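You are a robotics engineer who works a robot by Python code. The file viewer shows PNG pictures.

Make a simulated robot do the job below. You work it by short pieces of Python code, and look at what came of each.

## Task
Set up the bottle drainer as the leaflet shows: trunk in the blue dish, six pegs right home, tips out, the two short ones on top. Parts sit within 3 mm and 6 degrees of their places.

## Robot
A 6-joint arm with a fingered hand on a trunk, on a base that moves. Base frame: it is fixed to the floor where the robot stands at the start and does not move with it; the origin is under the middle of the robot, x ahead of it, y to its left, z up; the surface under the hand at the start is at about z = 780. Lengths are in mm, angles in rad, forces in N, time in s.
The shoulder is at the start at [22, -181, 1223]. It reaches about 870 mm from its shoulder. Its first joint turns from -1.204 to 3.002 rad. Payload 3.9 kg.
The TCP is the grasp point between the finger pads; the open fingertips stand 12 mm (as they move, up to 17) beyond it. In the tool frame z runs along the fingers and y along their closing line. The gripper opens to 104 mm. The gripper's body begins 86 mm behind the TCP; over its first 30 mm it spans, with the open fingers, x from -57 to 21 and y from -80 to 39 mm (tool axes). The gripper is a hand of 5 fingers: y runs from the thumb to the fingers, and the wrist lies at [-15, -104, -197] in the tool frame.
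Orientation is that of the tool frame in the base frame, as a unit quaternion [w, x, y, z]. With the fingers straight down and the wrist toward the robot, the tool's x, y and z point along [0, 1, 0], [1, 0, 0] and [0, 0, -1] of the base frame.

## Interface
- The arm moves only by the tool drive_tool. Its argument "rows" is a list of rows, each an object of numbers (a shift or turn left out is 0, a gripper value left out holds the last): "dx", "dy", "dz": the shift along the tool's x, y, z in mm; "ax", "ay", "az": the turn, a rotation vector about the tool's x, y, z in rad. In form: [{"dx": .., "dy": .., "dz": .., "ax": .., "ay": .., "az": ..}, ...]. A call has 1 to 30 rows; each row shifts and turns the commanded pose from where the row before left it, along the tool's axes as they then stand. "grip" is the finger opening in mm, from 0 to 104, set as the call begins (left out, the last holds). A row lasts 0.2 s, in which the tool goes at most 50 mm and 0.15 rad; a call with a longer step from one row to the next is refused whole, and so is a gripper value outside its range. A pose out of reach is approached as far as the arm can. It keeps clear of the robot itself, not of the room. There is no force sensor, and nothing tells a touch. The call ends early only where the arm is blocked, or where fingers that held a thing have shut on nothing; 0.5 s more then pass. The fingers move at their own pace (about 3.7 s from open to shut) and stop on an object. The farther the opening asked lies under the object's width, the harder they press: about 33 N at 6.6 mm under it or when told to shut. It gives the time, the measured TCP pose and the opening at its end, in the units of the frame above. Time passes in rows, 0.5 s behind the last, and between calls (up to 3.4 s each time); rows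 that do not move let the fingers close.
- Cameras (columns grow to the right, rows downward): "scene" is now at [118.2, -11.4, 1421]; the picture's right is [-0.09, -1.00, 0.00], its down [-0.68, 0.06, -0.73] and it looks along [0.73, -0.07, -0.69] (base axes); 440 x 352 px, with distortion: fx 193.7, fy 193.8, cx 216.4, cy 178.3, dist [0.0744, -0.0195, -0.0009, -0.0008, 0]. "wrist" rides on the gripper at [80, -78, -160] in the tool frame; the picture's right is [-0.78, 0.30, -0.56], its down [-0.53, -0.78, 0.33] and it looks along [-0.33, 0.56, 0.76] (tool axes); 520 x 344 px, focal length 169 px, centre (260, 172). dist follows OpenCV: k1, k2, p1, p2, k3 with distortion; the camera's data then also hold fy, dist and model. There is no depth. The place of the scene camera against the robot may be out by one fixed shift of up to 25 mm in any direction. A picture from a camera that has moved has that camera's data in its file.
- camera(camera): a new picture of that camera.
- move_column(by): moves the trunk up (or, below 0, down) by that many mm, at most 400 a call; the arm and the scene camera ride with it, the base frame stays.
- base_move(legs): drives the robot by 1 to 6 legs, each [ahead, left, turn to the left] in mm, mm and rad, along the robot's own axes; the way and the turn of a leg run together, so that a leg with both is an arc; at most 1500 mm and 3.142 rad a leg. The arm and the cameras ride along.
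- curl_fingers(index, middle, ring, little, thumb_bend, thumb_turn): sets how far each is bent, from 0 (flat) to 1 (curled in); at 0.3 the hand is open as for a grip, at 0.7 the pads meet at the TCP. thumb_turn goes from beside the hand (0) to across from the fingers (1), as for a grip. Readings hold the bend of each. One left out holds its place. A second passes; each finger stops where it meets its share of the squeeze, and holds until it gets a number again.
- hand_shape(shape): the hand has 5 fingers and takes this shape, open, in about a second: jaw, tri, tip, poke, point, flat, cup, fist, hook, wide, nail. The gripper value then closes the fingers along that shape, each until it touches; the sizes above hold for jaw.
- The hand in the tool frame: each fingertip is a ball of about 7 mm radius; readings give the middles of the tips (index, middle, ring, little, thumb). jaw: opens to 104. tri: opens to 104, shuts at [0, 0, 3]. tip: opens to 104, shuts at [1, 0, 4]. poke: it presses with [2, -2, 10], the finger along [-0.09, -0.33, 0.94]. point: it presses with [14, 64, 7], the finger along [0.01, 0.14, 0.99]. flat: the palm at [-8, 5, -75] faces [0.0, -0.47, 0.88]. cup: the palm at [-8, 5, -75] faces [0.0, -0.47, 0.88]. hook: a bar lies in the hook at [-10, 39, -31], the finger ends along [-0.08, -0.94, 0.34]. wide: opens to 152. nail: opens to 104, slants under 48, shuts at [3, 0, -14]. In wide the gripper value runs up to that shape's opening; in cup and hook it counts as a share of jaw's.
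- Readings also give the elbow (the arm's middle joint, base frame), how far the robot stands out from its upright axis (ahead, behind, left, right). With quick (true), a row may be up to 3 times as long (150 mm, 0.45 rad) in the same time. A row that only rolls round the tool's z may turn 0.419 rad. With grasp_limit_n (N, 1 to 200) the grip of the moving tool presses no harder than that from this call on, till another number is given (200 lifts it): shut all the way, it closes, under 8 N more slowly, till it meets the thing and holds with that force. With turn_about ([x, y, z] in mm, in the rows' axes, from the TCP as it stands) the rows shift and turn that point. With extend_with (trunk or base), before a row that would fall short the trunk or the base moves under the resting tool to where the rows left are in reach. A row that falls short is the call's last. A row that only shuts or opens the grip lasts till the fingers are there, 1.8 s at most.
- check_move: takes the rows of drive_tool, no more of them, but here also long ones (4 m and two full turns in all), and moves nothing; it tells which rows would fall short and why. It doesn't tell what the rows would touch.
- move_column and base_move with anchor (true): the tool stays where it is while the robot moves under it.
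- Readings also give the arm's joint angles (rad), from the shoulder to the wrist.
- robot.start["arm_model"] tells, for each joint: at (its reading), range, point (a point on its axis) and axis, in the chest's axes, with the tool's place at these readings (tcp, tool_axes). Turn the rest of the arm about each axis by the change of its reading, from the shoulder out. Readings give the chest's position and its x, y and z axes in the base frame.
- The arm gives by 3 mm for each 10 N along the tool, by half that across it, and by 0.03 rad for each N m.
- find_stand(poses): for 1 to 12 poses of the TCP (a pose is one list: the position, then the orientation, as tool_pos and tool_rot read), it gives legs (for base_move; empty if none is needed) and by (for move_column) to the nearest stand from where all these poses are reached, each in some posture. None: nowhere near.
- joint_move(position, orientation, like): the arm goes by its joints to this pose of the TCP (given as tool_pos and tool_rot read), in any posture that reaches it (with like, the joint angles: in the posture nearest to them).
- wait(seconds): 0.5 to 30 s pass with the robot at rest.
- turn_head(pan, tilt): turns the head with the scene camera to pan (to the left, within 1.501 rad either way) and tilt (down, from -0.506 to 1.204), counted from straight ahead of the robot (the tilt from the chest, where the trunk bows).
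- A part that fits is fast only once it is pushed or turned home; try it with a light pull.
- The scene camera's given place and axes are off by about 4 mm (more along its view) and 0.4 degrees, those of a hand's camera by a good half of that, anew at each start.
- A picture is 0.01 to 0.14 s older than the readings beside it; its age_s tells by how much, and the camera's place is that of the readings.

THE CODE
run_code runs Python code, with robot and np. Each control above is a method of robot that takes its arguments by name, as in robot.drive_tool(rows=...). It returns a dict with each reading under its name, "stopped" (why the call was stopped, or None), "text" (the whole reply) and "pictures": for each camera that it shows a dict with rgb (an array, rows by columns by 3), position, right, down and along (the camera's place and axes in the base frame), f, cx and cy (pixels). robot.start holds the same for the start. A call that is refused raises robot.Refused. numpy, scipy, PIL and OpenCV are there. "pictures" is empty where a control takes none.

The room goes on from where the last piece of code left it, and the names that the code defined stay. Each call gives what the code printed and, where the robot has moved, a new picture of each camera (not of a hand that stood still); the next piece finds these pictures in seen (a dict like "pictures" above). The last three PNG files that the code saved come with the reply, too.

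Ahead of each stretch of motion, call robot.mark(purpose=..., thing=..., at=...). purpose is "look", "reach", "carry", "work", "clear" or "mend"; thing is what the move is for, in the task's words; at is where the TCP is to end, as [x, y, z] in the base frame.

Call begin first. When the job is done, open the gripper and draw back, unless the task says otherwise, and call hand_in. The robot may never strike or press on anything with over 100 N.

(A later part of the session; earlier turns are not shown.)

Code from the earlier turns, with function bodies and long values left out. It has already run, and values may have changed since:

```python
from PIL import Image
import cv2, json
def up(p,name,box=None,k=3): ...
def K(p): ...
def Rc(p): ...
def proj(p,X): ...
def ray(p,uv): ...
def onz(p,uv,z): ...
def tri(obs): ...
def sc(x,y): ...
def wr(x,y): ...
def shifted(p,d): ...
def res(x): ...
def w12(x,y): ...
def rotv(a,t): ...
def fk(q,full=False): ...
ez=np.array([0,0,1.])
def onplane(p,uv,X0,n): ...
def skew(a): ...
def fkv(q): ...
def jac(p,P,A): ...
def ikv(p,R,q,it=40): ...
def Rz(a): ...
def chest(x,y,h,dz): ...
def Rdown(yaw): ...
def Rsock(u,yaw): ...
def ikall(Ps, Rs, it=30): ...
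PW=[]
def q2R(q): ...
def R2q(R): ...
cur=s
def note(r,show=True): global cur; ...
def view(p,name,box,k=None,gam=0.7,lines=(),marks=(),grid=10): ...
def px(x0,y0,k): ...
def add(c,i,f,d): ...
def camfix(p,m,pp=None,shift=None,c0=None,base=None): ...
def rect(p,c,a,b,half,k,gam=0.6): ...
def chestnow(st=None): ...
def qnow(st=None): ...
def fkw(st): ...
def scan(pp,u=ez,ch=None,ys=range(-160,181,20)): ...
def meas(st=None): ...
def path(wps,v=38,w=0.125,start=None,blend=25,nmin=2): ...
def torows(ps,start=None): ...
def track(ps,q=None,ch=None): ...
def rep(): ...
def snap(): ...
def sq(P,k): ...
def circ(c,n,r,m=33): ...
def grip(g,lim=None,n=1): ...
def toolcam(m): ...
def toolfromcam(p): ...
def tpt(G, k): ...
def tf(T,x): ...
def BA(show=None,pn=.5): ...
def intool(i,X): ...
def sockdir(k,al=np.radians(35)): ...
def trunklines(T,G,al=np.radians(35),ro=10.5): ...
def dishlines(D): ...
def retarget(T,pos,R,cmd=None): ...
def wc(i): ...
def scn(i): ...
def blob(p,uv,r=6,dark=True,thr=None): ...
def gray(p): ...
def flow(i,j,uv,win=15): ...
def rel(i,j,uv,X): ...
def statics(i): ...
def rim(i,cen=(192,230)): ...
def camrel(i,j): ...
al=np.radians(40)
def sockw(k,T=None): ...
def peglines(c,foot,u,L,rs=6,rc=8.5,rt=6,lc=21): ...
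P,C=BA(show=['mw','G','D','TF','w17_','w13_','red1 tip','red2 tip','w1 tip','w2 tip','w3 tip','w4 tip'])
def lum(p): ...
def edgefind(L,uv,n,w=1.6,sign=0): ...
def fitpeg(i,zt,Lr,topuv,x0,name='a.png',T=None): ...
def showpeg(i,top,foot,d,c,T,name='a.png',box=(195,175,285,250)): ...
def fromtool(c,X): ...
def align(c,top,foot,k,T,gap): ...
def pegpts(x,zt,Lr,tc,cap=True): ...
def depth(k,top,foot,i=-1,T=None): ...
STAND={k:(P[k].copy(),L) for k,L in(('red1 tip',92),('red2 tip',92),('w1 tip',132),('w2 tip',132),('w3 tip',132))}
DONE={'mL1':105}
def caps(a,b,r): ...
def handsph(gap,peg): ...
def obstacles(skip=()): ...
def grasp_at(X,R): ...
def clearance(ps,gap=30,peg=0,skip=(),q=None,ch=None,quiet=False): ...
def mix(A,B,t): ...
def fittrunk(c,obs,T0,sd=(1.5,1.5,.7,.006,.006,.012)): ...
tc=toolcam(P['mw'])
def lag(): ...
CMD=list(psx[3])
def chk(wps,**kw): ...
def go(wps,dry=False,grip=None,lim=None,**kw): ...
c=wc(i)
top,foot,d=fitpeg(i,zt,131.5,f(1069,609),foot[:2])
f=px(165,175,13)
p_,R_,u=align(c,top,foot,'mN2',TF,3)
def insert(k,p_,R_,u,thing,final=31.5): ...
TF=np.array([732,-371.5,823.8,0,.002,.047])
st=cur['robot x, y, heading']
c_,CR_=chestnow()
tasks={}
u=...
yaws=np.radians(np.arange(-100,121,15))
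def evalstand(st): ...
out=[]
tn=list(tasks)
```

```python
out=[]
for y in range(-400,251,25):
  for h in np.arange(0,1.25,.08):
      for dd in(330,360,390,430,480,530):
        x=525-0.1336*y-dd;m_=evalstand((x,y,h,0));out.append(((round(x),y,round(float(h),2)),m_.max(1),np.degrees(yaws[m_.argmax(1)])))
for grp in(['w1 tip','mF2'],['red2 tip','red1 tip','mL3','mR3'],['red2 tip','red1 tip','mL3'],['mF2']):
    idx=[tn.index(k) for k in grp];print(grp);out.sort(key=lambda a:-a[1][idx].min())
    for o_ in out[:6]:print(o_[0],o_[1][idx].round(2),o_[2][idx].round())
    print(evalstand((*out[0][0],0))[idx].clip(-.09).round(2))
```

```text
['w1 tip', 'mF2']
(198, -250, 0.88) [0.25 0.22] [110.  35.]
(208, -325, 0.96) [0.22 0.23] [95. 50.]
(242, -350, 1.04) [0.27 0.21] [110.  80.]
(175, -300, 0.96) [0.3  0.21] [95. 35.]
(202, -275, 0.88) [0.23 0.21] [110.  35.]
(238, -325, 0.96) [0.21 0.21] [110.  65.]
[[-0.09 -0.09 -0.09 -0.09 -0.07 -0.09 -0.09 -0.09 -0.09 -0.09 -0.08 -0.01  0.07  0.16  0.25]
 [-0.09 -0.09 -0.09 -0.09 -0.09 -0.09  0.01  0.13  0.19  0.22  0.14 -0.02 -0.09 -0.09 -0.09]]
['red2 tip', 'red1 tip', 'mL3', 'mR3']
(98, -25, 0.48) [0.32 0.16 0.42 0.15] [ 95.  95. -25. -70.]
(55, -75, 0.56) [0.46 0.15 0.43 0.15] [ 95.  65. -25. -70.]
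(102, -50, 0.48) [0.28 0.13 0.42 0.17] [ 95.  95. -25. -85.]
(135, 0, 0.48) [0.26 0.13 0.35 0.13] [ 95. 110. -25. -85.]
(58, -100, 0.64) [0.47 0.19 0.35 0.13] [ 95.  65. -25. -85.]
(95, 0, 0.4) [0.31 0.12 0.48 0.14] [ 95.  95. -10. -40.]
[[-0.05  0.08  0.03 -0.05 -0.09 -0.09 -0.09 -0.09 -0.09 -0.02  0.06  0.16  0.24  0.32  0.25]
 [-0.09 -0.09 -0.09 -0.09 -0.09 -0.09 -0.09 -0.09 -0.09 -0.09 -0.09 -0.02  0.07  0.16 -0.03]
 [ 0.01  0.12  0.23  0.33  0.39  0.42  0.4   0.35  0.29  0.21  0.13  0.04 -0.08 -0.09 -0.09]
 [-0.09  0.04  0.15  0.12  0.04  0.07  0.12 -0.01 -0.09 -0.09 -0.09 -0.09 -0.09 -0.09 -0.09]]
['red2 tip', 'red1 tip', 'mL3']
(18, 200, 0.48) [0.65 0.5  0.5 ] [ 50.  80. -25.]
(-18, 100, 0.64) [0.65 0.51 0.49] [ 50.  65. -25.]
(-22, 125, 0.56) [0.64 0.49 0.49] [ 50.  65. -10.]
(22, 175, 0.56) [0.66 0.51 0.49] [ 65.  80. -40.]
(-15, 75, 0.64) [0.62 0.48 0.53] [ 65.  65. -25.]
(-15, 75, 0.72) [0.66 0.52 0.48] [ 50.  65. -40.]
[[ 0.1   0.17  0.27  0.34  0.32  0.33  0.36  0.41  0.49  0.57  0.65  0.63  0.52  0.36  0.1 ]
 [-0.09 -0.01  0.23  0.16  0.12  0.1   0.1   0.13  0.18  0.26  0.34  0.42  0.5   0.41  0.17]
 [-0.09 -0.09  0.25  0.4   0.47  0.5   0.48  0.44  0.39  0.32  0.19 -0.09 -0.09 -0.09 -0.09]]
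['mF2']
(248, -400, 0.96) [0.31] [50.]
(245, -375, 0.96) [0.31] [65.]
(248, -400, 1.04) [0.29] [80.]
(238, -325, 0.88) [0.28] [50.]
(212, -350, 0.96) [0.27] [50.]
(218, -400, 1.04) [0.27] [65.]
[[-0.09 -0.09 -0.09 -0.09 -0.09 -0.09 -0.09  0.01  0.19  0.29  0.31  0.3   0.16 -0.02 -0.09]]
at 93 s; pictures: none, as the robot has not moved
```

```python
def here(W,B):
    a=cur['robot x, y, heading'];M=Rz(a[2]-B[2]);return [(M@(np.array(p,float)-[B[0],B[1],0])+[a[0],a[1],0],M@R) for p,R in W]
def leg(B):
    a=cur['robot x, y, heading'];t=B[2]-a[2];dl=(Rz(-a[2])@[B[0]-a[0],B[1]-a[1],0])[:2]
    M=np.array([[np.sin(t),-(1-np.cos(t))],[1-np.cos(t),np.sin(t)]])/t if abs(t)>1e-4 else np.eye(2)
    return [*map(float,np.linalg.solve(M,dl)),float(t)]
def pre(W): print(robot.check_move(rows=torows(W))['text'].split('fingertips')[0][:400])
B=(180,-290,.94);Rg=Rdown(np.radians(90));g=grasp_at(P['w1 tip'],Rg);mN,uN=sockw('mN2');m,u=sockw('mF2');Ri=Rsock(u,np.radians(35))
hov=here([(g+[0,0,70],Rg)],B)[0];print(hov[0],leg(B))
W0_=[(CMD[0]+uN*50,CMD[1]),(np.array([640,-230,1050]),mix(CMD[1],hov[1],.5)),(np.array([705,-70,1000]),mix(CMD[1],hov[1],.88)),hov]
tr0=clearance(path(W0_,v=38,w=.14,blend=20))
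W2=[(g+[0,0,60],Rg),(np.array([690,60,1000]),Rg),(np.array([800,-150,1020]),mix(Rg,Ri,.45)),(m+u*160+[0,50,0],Ri),(m+u*150,Ri),(m+u*133,Ri)]
tr=clearance(path([(g,Rg)]+W2,v=36,blend=20,start=(g+[0,0,70],Rg)),10,122,['w1 tip'],q=tr0[-1,:6],ch=chest(*B,0));print(tr[::2].round(2))
pre(W0_+here([(g,Rg)]+W2+[(m+u*86,Ri)],B))
```

```text
[704.912  34.186 969.619] [-19.618776813991257, -163.6893832076195, 0.49499999999999994]
21 rows; err 0.000 sv 0.27 margin 0.25 maxdq 0.17 [('pegmN2', (2, 0)), ('trunk', (55, 0)), ('mN2', (78, 0)), ('mR3', (80, 0)), ('mL3', (87, 0))]
24 rows; err 0.000 sv 0.12 margin 0.18 maxdq 0.15 [('table', (-4, 2)), ('mF2', (3, 23)), ('red2 tip', (11, 6)), ('trunk', (24, 23)), ('mL3', (43, 23))]
[[ 0.74 -0.15  1.12  0.23 -1.31 -0.56  0.    0.34  0.26]
 [ 0.72 -0.14  0.98  0.25 -1.16 -0.6   0.    0.29  0.27]
 [ 0.72 -0.13  1.13  0.24 -1.31 -0.57  0.    0.34  0.27]
 [ 0.65 -0.02  1.35  0.34 -1.47 -0.56  0.    0.41  0.38]
 [ 0.6   0.13  1.51  0.49 -1.57 -0.51  0.    0.44  0.44]
 [ 0.55  0.31  1.57  0.64 -1.63 -0.35  0.    0.4   0.38]
 [ 0.5   0.51  1.59  0.82 -1.64 -0.21  0.    0.35  0.37]
 [ 0.46  0.7   1.55  0.99 -1.62 -0.11  0.    0.29  0.39]
 [ 0.47  0.85  1.44  1.12 -1.65 -0.    0.    0.24  0.36]
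 [ 0.54  0.94  1.24  1.17 -1.73  0.05  0.    0.19  0.27]
 [ 0.7   0.98  0.95  1.09 -1.83  0.01  0.    0.13  0.18]
 [ 0.47  1.12  1.04  1.31 -1.74  0.03  0.    0.12  0.27]]
every row is in reach
at 93 s; pictures: scene, wrist
```

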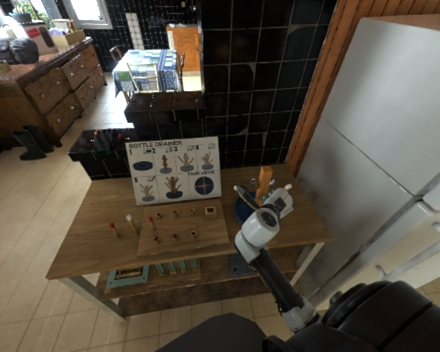

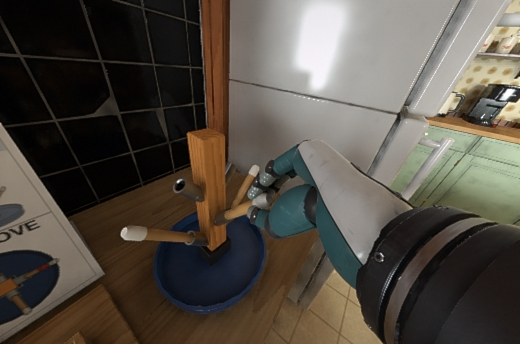

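```python
robot.mark(purpose='clear',thing='long peg',at=(CMD[0]+uN*50).tolist())
go([(CMD[0]+uN*2,CMD[1])],v=8,nmin=1)
grip(34)
snap();i39=len(PW)-1
robot.mark(purpose='reach',thing='long peg',at=g.tolist())
go(W0_,v=38,w=.14,blend=20)
def bmove(B):
    global CMD
    a=cur['robot x, y, heading'];r=note(robot.base_move(legs=[leg(B)]));b=r['robot x, y, heading']
    p,R=meas();M=Rz(b[2]-a[2]);CMD=[M@(CMD[0]-[a[0],a[1],0])+[b[0],b[1],0],M@CMD[1]];rep();return r
r=bmove(B)
snap();i=len(PW)-1;c=wc(i);Ls=[]
for k,(X,L) in STAND.items():Ls+=peglines(c,X-ez*(L-12),ez,L-1,7,8.5,5.5,21)
view(c,'a.png',(170,120,330,300),7,gam=.6,lines=Ls)
c=wc(i39);view(c,'b.png',(110,150,285,265),7,gam=.6,lines=sum([peglines(c,*sockw(k),104,7,8.5,5.5,21) for k in DONE],[]))
```

```text
rows 2 err 0.000 sv 0.38 margin 0.52 qend [-0.22  0.29  2.   -0.82 -1.26  1.84]
t 93.7 cmd [ 630.7 -371.2 1009.3] meas-cmd (tool) [0.4 0.9 2.4] [-0.     0.    -0.002] gap 10.9 chest z 1342.3
None [[7.7, 24.8, 3.9], [-9.0, 24.0, 4.6], [-25.5, -7.3, -57.7], [-36.2, -7.9, -61.5], [0.2, -25.3, 3.3]]
t 95.3 cmd [ 630.7 -371.2 1009.3] meas-cmd (tool) [1.2 0.5 3.7] [-0.     0.    -0.002] gap 34.8 chest z 1343.5
snap 39 [1.2 0.5 3.7] cam in cmd [  81.   -78.  -157.4] gap 34.8 [[7.7, 24.8, 3.9], [-9.0, 24.0, 4.6], [-25.5, -7.3, -57.7], [-36.2, -7.9, -61.5], [0.2, -25.3, 3.3]]
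rows 21 err 0.000 sv 0.27 margin 0.25 qend [ 0.74 -0.15  1.13  0.22 -1.33 -0.56]
t 100.6 cmd [704.9  34.2 969.6] meas-cmd (tool) [0.1 0.3 1.6] [-0.001  0.004 -0.004] gap 34.8 chest z 1342.5
{'stopped': None, 'time': 102.9, 'tool_pos': [633.2, 163.4, 968.3], 'tool_rot': [-0.002, -0.002, 1.0, 0.0], 'finger_gap': 34.8, 'joint angles': [0.726, -0.148, 0.0, 1.168, 0.223, -1.347, -0.555], 'robot x, y, heading': [181.0, -290.0, 0.934], 'chest position': [168.2, -314.5, 1341.6]}
t 102.9 cmd [634.6 163.3 969.6] meas-cmd (tool) [1.4 0.1 1.3] [ 0.     0.004 -0.01 ] gap 34.8 chest z 1341.6
snap 40 [1.4 0.1 1.3] cam in cmd [  82.   -78.2 -157.2] gap 34.8 [[7.7, 24.8, 3.9], [-9.0, 24.0, 4.6], [-25.1, -6.9, -56.5], [-36.2, -7.9, -61.5], [0.2, -25.3, 3.3]]
a.png origin 170 120 k 7
b.png origin 110 150 k 7
at 103 s; pictures: scene, wrist, a.png, b.png
```

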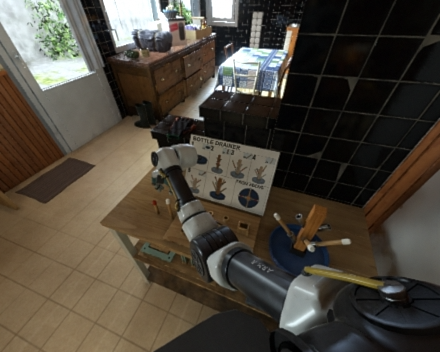

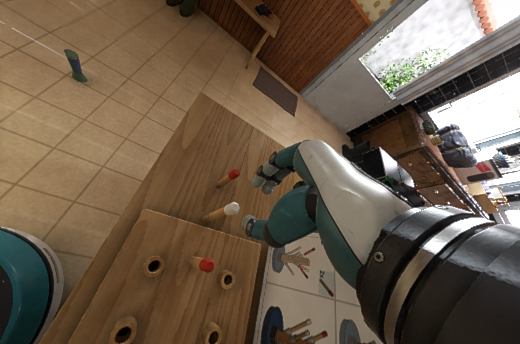

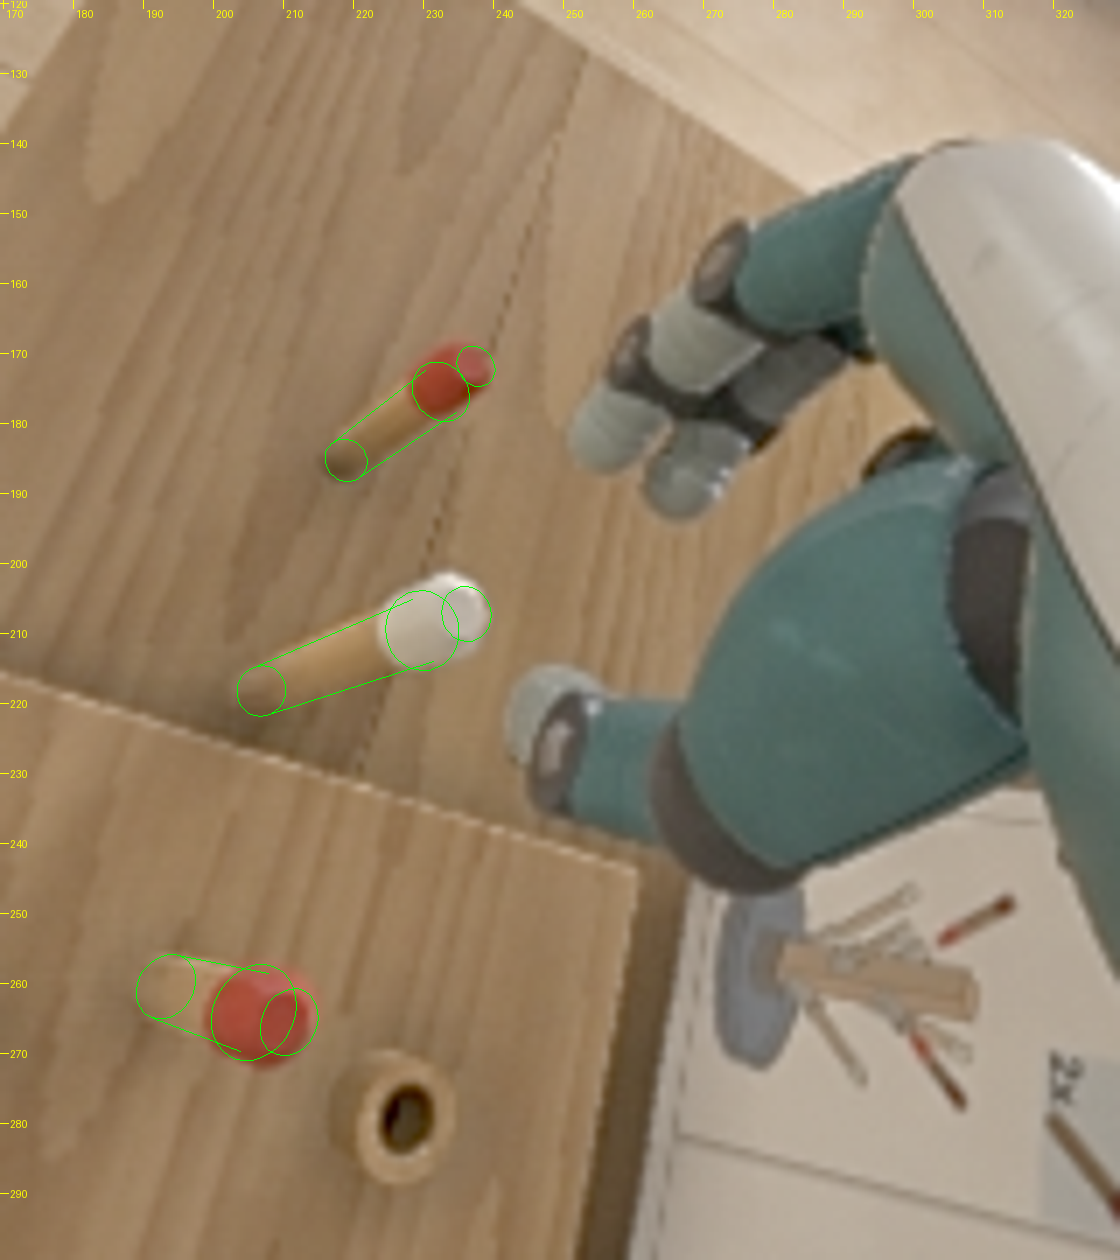

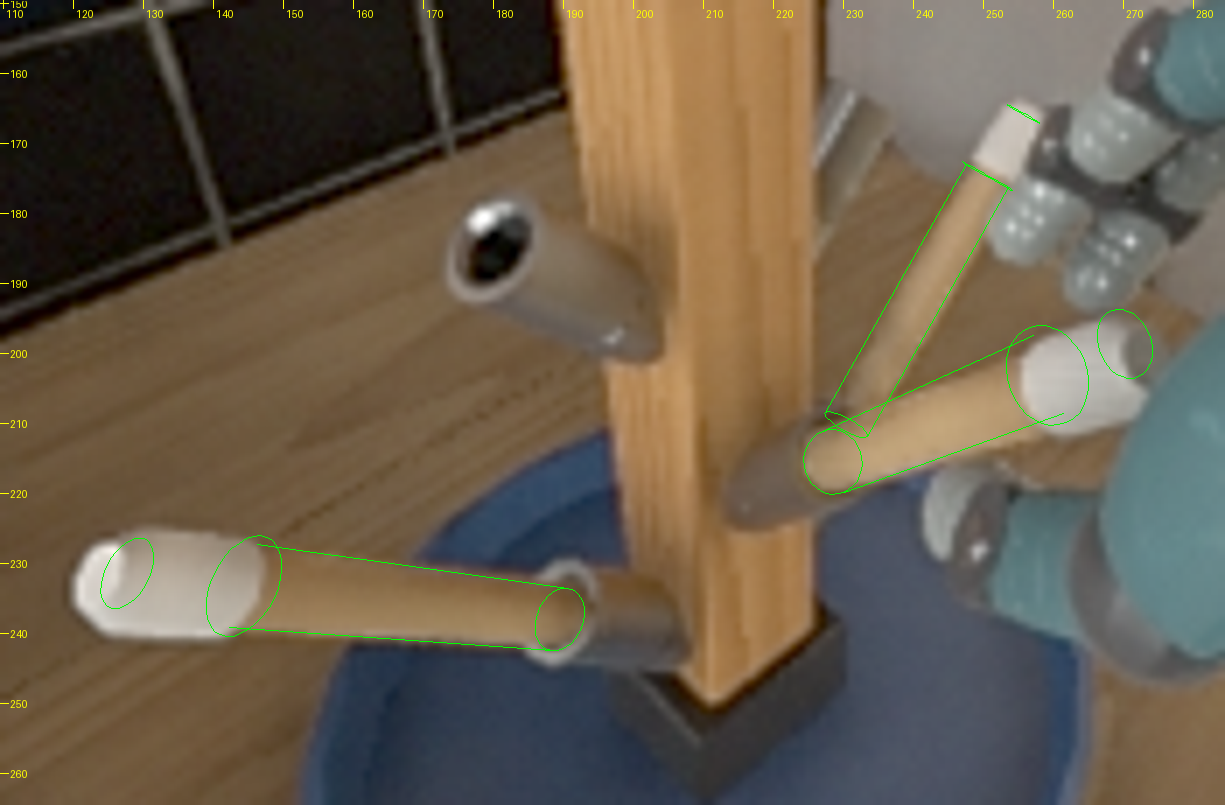

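```python
def aim(c,X,R,off=(-2.5,3,0)):
    # command that puts world point X at tool point off, with the real tool axes R
    tcR=Rc(c).T@Rc(tc);dR=R@tcR.T;F=fromtool(c,off)
    return np.array(X)+dR@(CMD[0]-F),dR@CMD[1]
c=wc(40);X=onz(c,px(170,120,7)(434,622),P['w1 tip'][2]);print(X,P['w1 tip'])
g,Rg=aim(c,(X*2+P['w1 tip'])/3,Rdown(np.radians(89)));print(g)
go([(g+[0,0,35],Rg),(g,Rg)],v=18,blend=10,grip=30)
snap()
grip(7,13)
snap();i=len(PW)-1;print([(meas(p['st'])[0][2],toolfromcam(p)[0][2]) for p in PW[-2:]])
Image.fromarray(np.hstack([cv2.resize((255*(PW[j]['rgb'][170:240,205:285]/255.)**.6).astype('uint8'),None,fx=9,fy=9,interpolation=cv2.INTER_CUBIC) for j in(i-1,i)])).save('a.png')
W2=[(g+[0,0,70],Rg),(np.array([690,110,1015]),Rg),(np.array([800,-150,1025]),mix(Rg,Ri,.45)),(m+u*160+[0,50,0],Ri),(m+u*150,Ri),(m+u*135,Ri)]
tr=clearance(path(W2,v=36,blend=20),10,122,['w1 tip']);chk(W2,v=36,blend=20)
```

```text
[630.034 166.72  899.319] [631.911 167.52  899.319]
[630.718 164.011 902.113]
rows 7 err 0.000 sv 0.30 margin 0.25 qend [ 0.7  -0.14  0.99  0.23 -1.14 -0.58]
t 104.8 cmd [630.7 164.  902.1] meas-cmd (tool) [1.8 1.3 1.8] [-0.001  0.    -0.009] gap 29.1 chest z 1341.9
snap 41 [1.8 1.3 1.8] cam in cmd [  81.9  -77.7 -157. ] gap 29.1 [[8.6, 22.3, 4.9], [-9.0, 22.5, 3.8], [-24.9, -5.9, -54.7], [-35.9, -7.4, -60.4], [-0.3, -22.6, 2.7]]
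None [[8.8, 8.2, 3.8], [-10.0, 10.1, 2.9], [-25.2, -7.3, -61.2], [-35.5, -9.2, -67.2], [0.0, -11.5, 1.9]]
t 106.3 cmd [630.7 164.  902.1] meas-cmd (tool) [1.8 1.3 1.7] [-0.001  0.    -0.009] gap 10.1 chest z 1341.9
snap 42 [1.8 1.3 1.7] cam in cmd [  81.9  -77.7 -157. ] gap 10.1 [[8.8, 8.2, 3.8], [-10.0, 10.1, 2.9], [-25.2, -7.3, -61.2], [-35.5, -9.2, -67.2], [0.0, -11.5, 1.9]]
[(np.float64(900.3), np.float64(899.4869219387544)), (np.float64(900.4), np.float64(899.4813302414407))]
22 rows; err 0.000 sv 0.12 margin 0.18 maxdq 0.15 [('mF2', (5, 21)), ('trunk', (25, 21)), ('red2 tip', (32, 4)), ('mL3', (44, 21)), ('mR3', (44, 21))]
every row is in reach
at 106 s; pictures: scene, wrist, a.png
```

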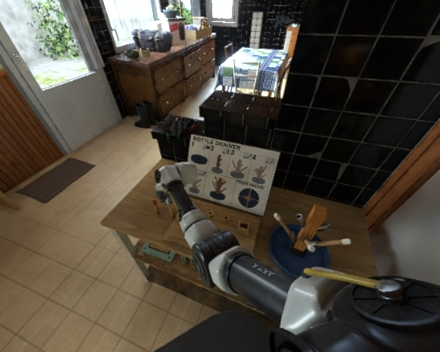

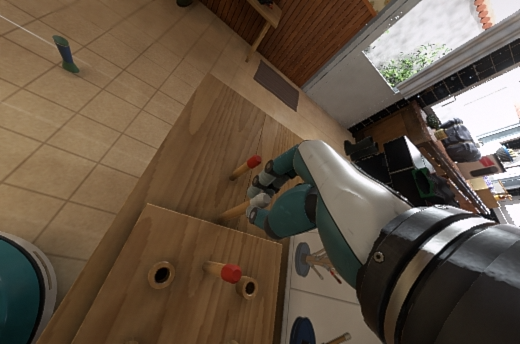

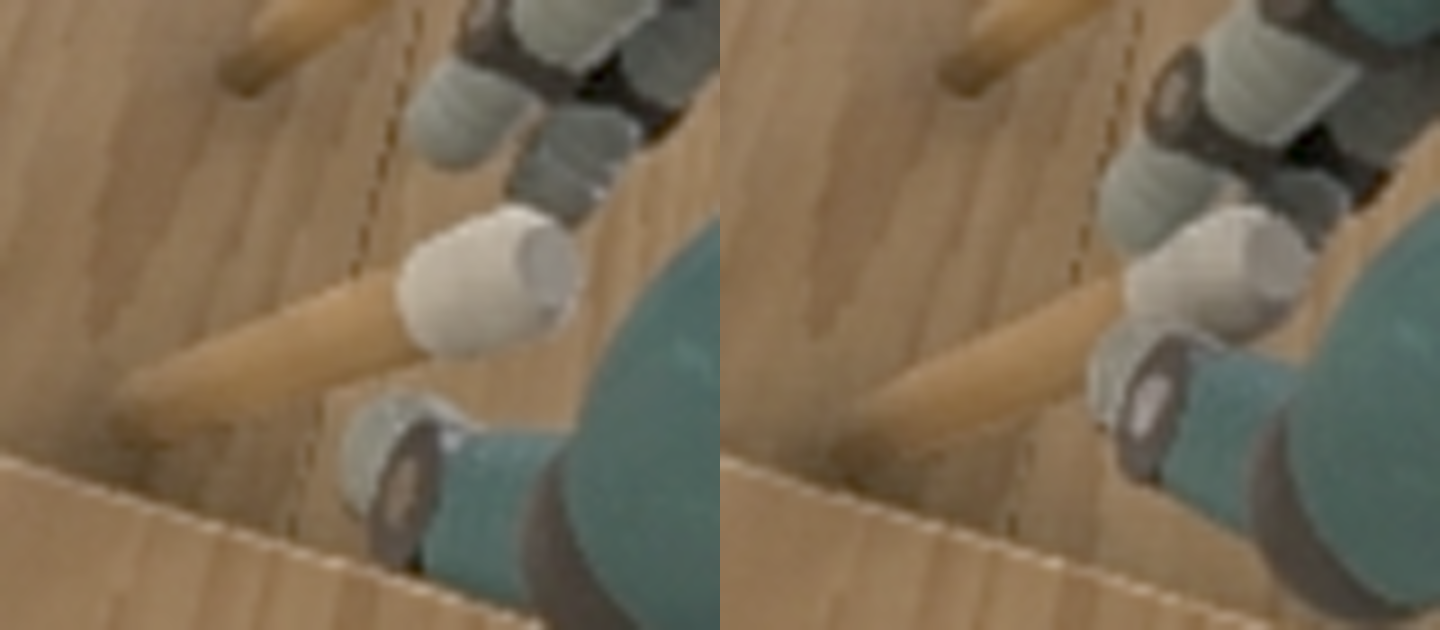

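```python
del STAND['w1 tip'];W2[0]=(g+[0,0,85],Rg);W2[-1]=(m+u*137,Ri)
robot.mark(purpose='carry',thing='long peg',at=(m+u*92).tolist())
go(W2,v=36,blend=20)
snap();i=len(PW)-1
view(wc(i),'a.png',(130,160,290,320),8,gam=.6)
view(wc(i),'b.png',(130,160,290,320),8,gam=.6,lines=trunklines(TF,P['G'],al))
```

```text
rows 23 err 0.000 sv 0.12 margin 0.18 qend [ 0.42  1.14  1.07  1.35 -1.72  0.04]
t 112.0 cmd [ 865.6 -365.2 1042.6] meas-cmd (tool) [ 1.8  4.2 -0.8] [ 0.006 -0.007 -0.003] gap 10.5 chest z 1342.0
snap 43 [ 1.8  4.2 -0.8] cam in cmd [  83.5  -73.6 -159.3] gap 10.5 [[8.0, 6.7, 2.9], [-8.9, 12.0, 3.7], [-24.1, -4.5, -64.9], [-35.7, -6.3, -69.2], [-1.5, -11.3, 1.9]]
a.png origin 130 160 k 8
b.png origin 130 160 k 8
at 112 s; pictures: scene, wrist, a.png, b.png
```

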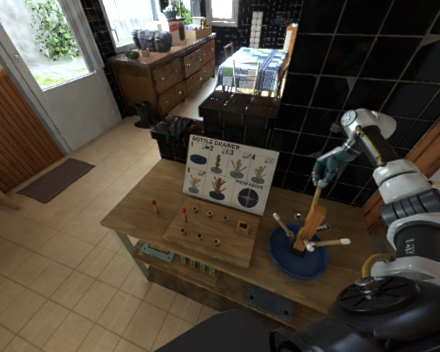

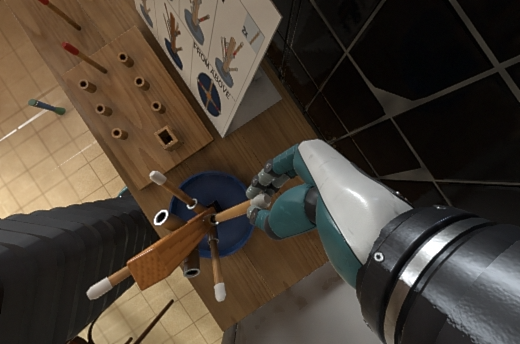

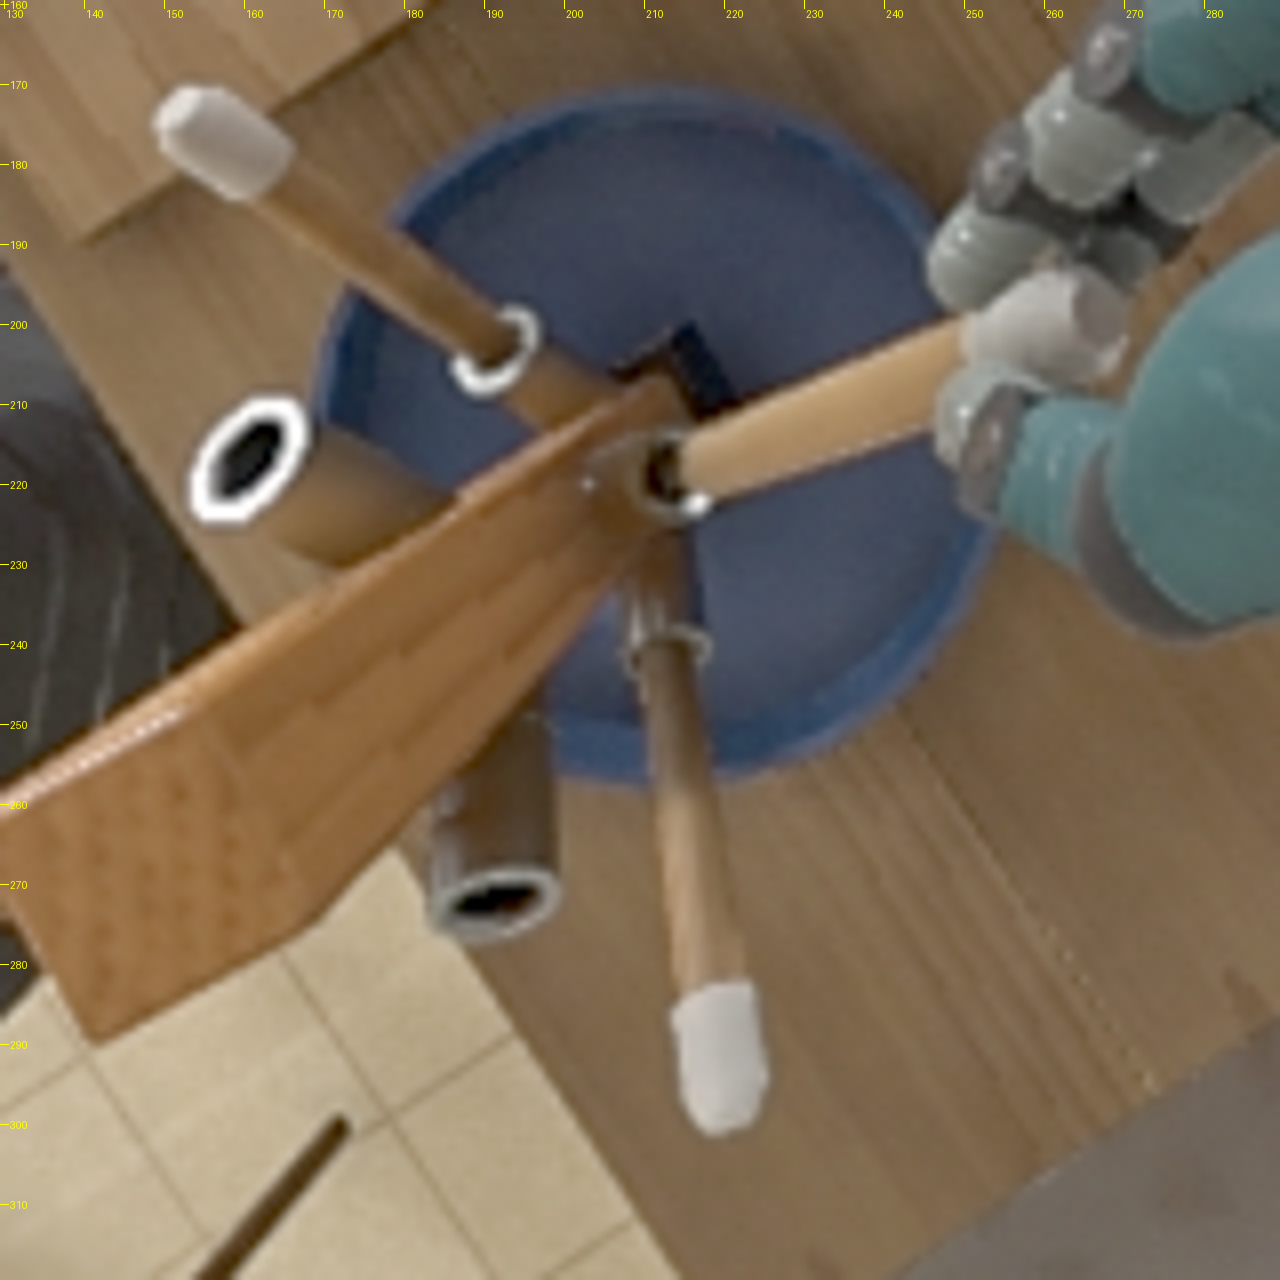

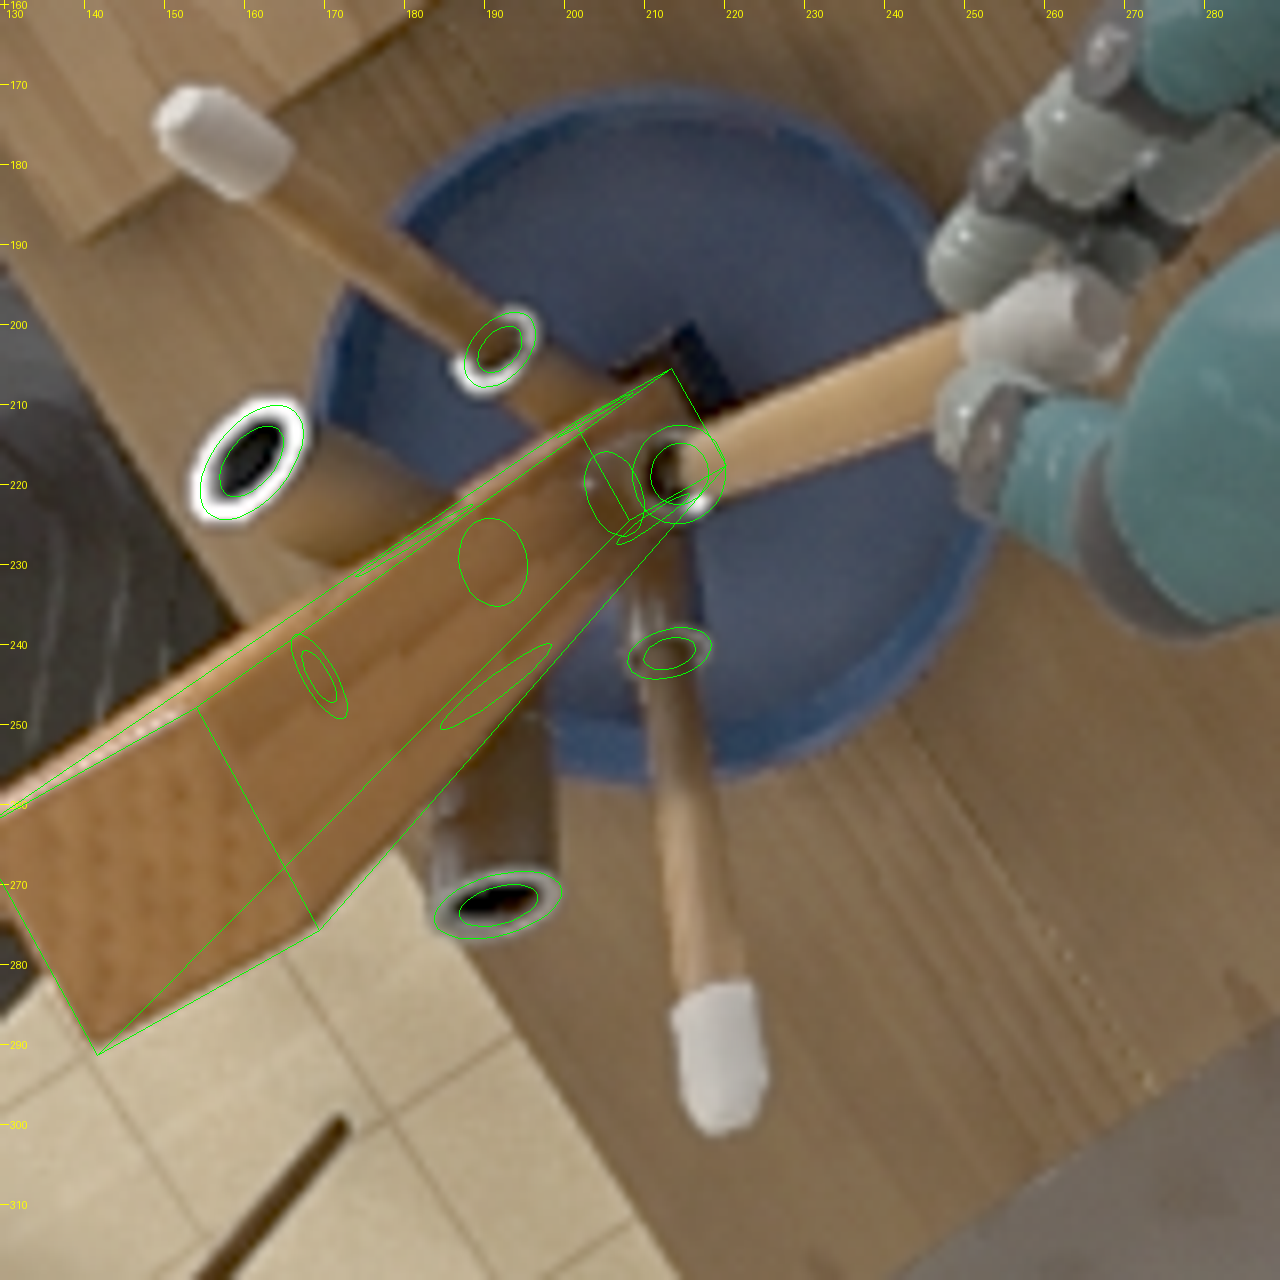

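```python
f=px(130,160,8);c=wc(i)
TF=fittrunk(c,{'mL3':f(250,460),'mL1':f(496,352),'mR3':f(494,904),'mR1':f(667,652),'mF2':f(677,474)},TF)
zt=-11;tuv=f(1098,315)
top,foot,d=fitpeg(i,zt,131.5,tuv,onz(tc,f(711,463),120.5)[:2])
p_,R_,u=align(c,top,foot,'mF2',TF,5)
go([(p_,R_)],v=5,w=.04)
snap();i=len(PW)-1;c=wc(i)
top,foot,d=fitpeg(i,zt,131.5,tuv,foot[:2])
showpeg(i,top,foot,d,c,TF,box=(160,180,275,280))
p_,R_,u=align(c,top,foot,'mF2',TF,3)
```

```text
trunk [ 731.035 -371.345  823.422   -0.001    0.004    0.047] {'mL3': [-0.17, 0.01], 'mL1': [0.15, -0.32], 'mR3': [0.15, 0.06], 'mR1': [-0.03, 0.24], 'mF2': [-0.03, -0.04]}
peg top [ -4.7   4.1 -11. ] foot [ -1.7  -1.8 120.3] r 6.43 rms 0.61 endw [1. 1. 1. 1. 1. 1. 1. 1. 1.]
gap 17.3 lateral(tool) [-1.  1.  0.] angle 2.9
rows 6 err 0.000 sv 0.10 margin 0.31 qend [ 0.09  1.33  1.28  1.64 -1.46  0.15]
t 113.7 cmd [ 852.  -367.4 1037.7] meas-cmd (tool) [0.9 3.6 0.8] [ 0.008  0.002 -0.004] gap 9.9 chest z 1342.0
snap 44 [0.9 3.6 0.8] cam in cmd [  81.6  -71.6 -160.2] gap 9.9 [[9.3, 8.5, 3.1], [-8.9, 12.0, 3.7], [-24.1, -4.5, -64.9], [-35.7, -6.3, -69.2], [-0.2, -11.7, 2.1]]
peg top [ -4.3   4.5 -11. ] foot [ -2.3  -1.7 120.3] r 6.41 rms 0.42 endw [1. 1. 1. 1. 1. 1. 1. 1. 1.]
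a.png origin 160 180 k 13
gap 5.2 lateral(tool) [-0.4  1.6  0.1] angle 0.2
at 114 s; pictures: scene, wrist, a.png
```

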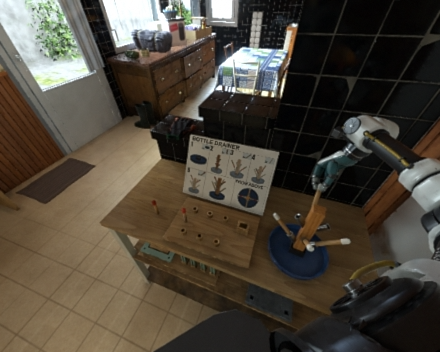

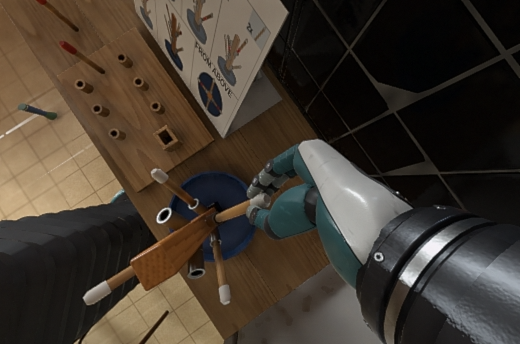

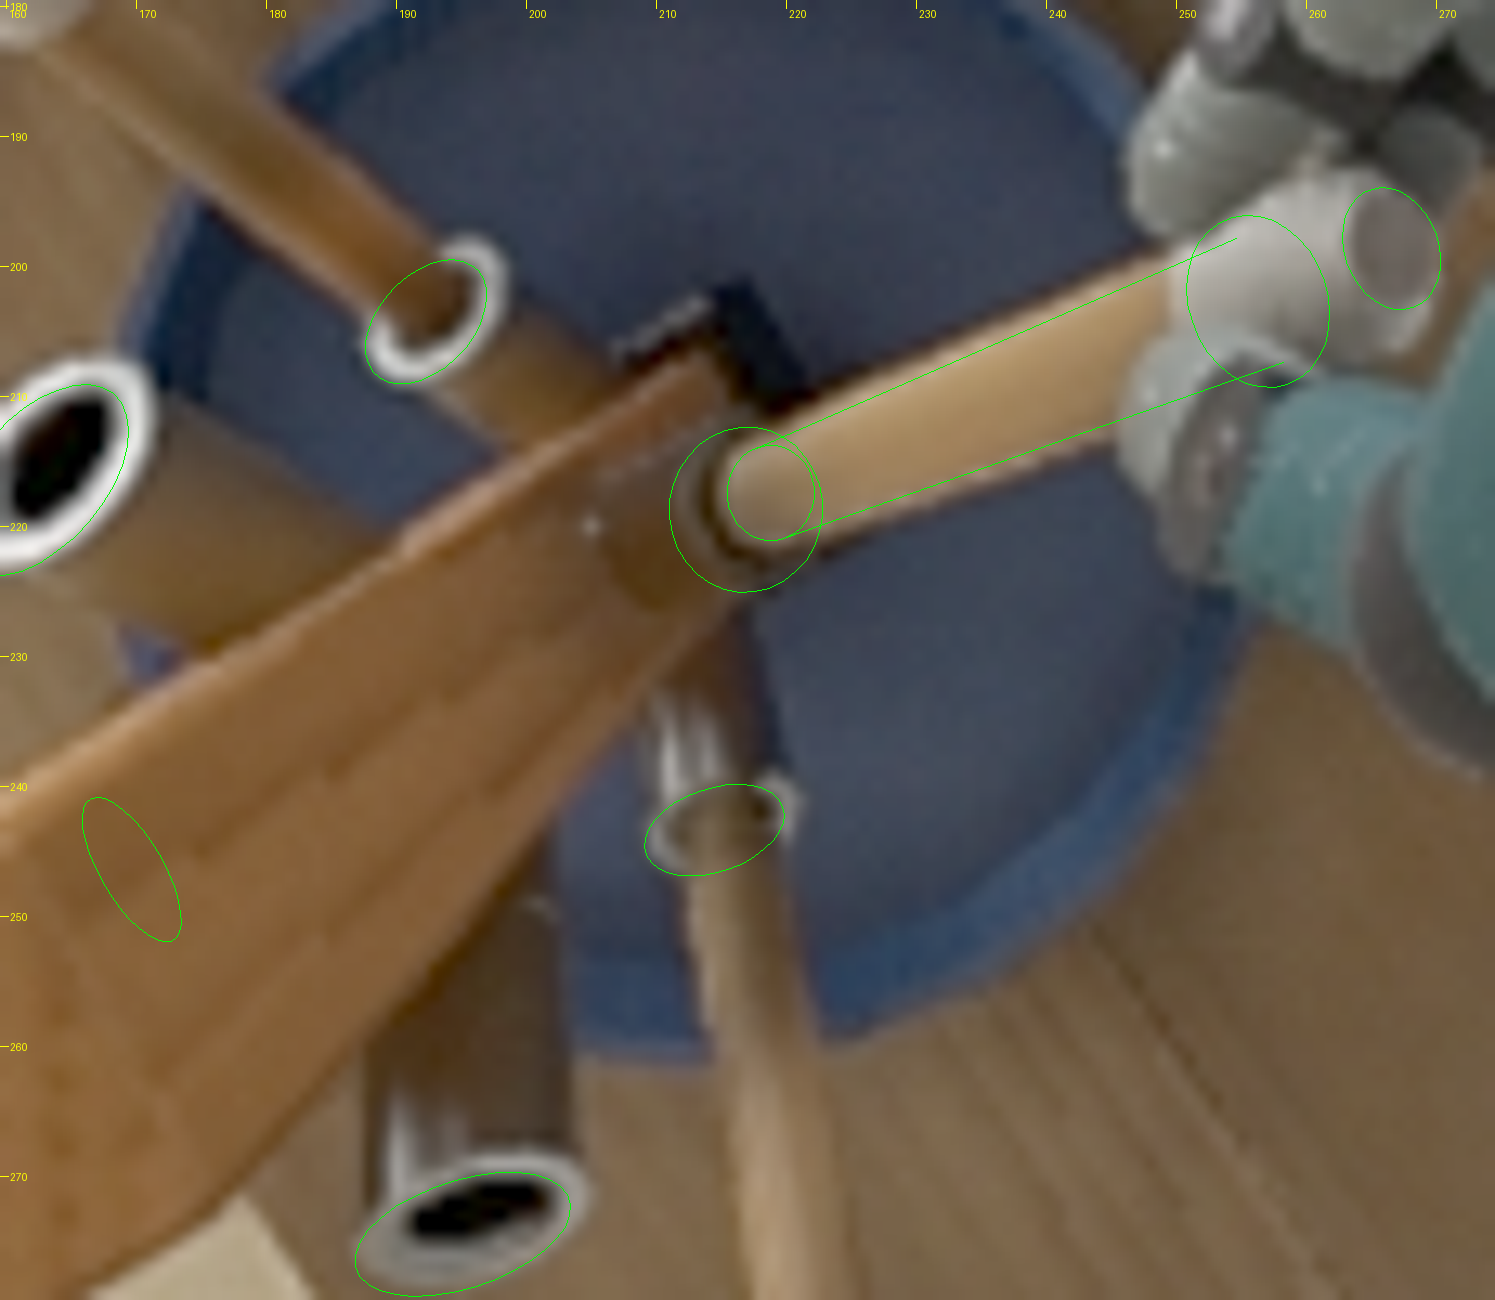

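```python
f=px(160,180,13)
TF=fittrunk(c,{'mL3':f(61,463),'mL1':f(437,310),'mR3':f(477,1222),'mR1':f(723,821),'mF2':f(756,500)},TF)
p_,R_,u=align(c,top,foot,'mF2',TF,3)
W=[(p_,R_),(p_-u*35,R_)];print(track(path(W,v=7)).round(2));chk(W,v=7)
```

```text
trunk [ 732.569 -370.698  823.03    -0.       0.005    0.039] {'mL3': [-0.2, 0.01], 'mL1': [-0.03, 0.08], 'mR3': [0.02, -0.06], 'mR1': [-0.1, 0.09], 'mF2': [0.28, -0.02]}
gap 4.4 lateral(tool) [ 0.4  0.1 -0. ] angle 0.4
[[ 0.06  1.34  1.29  1.66 -1.43  0.15  0.    0.09  0.57]
 [ 0.02  1.37  1.3   1.69 -1.4   0.15  0.    0.09  0.61]
 [-0.04  1.4   1.32  1.73 -1.35  0.16  0.    0.08  0.66]
 [-0.1   1.43  1.34  1.78 -1.3   0.16  0.    0.07  0.71]
 [-0.17  1.47  1.36  1.83 -1.24  0.15  0.    0.06  0.77]
 [-0.24  1.51  1.38  1.89 -1.18  0.14  0.    0.05  0.83]
 [-0.29  1.53  1.38  1.93 -1.14  0.13  0.    0.04  0.86]
 [-0.3   1.54  1.39  1.95 -1.12  0.13  0.    0.04  0.85]]
every row is in reach
at 114 s; pictures: scene, wrist
```

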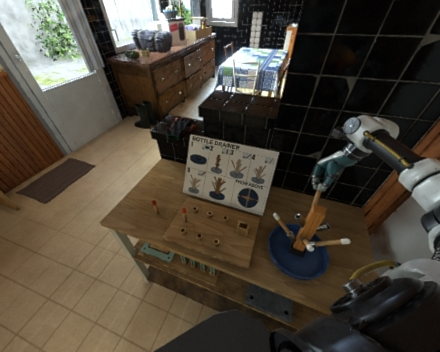

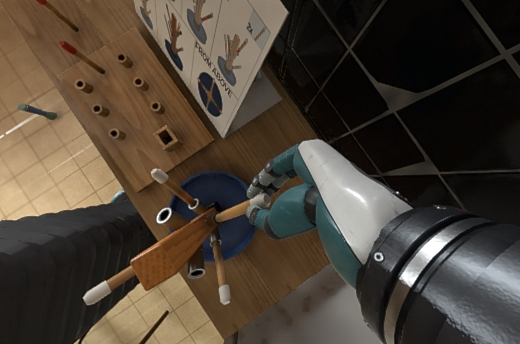

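```python
Fc=CMD[1].T@(fromtool(c,foot)-CMD[0])
def twist(p,R,a):
    F=p+R@foot;M=rotv(u,a);return F+M@(p-F),M@R
for a in(-.3,-.15,.15,.3):
    W=[(p_,R_),(p_-u*7,R_),twist(p_-u*35,R_,a)];t_=track(path(W,v=7));print(a,t_[-1].round(2),t_[:,7].min())
```

```text
-0.3 [-0.38  1.61  1.5   1.77 -1.1   0.55  0.    0.    0.77] 0.00014936116290120797
-0.15 [-0.42  1.64  1.44  1.94 -1.04  0.32  0.    0.    0.73] 3.8060826341326337e-06
0.15 [-0.16  1.44  1.31  1.92 -1.25 -0.05  0.    0.08  0.76] 0.07643564011191581
0.3 [-0.02  1.34  1.21  1.9  -1.38 -0.22  0.    0.1   0.63] 0.08749619918234765
at 114 s; pictures: none, as the robot has not moved
```

```python
def twist(p,R,a):
    F=p+R@foot;M=rotv(u,a);return F+M@(p-F),M@R
robot.mark(purpose='work',thing='long peg',at=(p_-u*31).tolist())
l0=lag();go([(p_,R_),(p_-u*7,R_)],v=5,blend=1)
if lag()-l0<2.5: go([twist(p_-u*34,R_,.2)],v=6)
else: print('RESISTS')
snap();depth('mF2',top,foot);print('lag',lag()-l0);i=len(PW)-1
showpeg(i,top,foot,d,wc(i),TF,box=(160,180,275,285))
```

```text
rows 4 err 0.000 sv 0.08 margin 0.57 qend [-0.01  1.38  1.31  1.72 -1.37  0.15]
t 114.9 cmd [ 846.5 -368.8 1031.3] meas-cmd (tool) [0.7 4.  0.2] [ 0.007 -0.007 -0.008] gap 9.8 chest z 1342.0
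rows 8 err 0.000 sv 0.08 margin 0.64 qend [-0.1   1.4   1.27  1.91 -1.3  -0.11]
t 117.0 cmd [ 829.1 -370.8 1010.7] meas-cmd (tool) [-0.8  3.6 -2.5] [ 0.009 -0.003 -0.004] gap 10.2 chest z 1342.0
snap 45 [-0.8  3.6 -2.5] cam in cmd [  80.9  -73.2 -161.9] gap 10.2 [[9.2, 7.5, 2.5], [-8.1, 10.9, 4.2], [-24.1, -4.5, -64.9], [-35.7, -6.3, -69.2], [-0.1, -11.5, 2.2]]
depth cmd 31.1 meas 28.5 cam 28.9
lag 3.2895285687099944
a.png origin 160 180 k 13
at 117 s; pictures: scene, wrist, a.png
```

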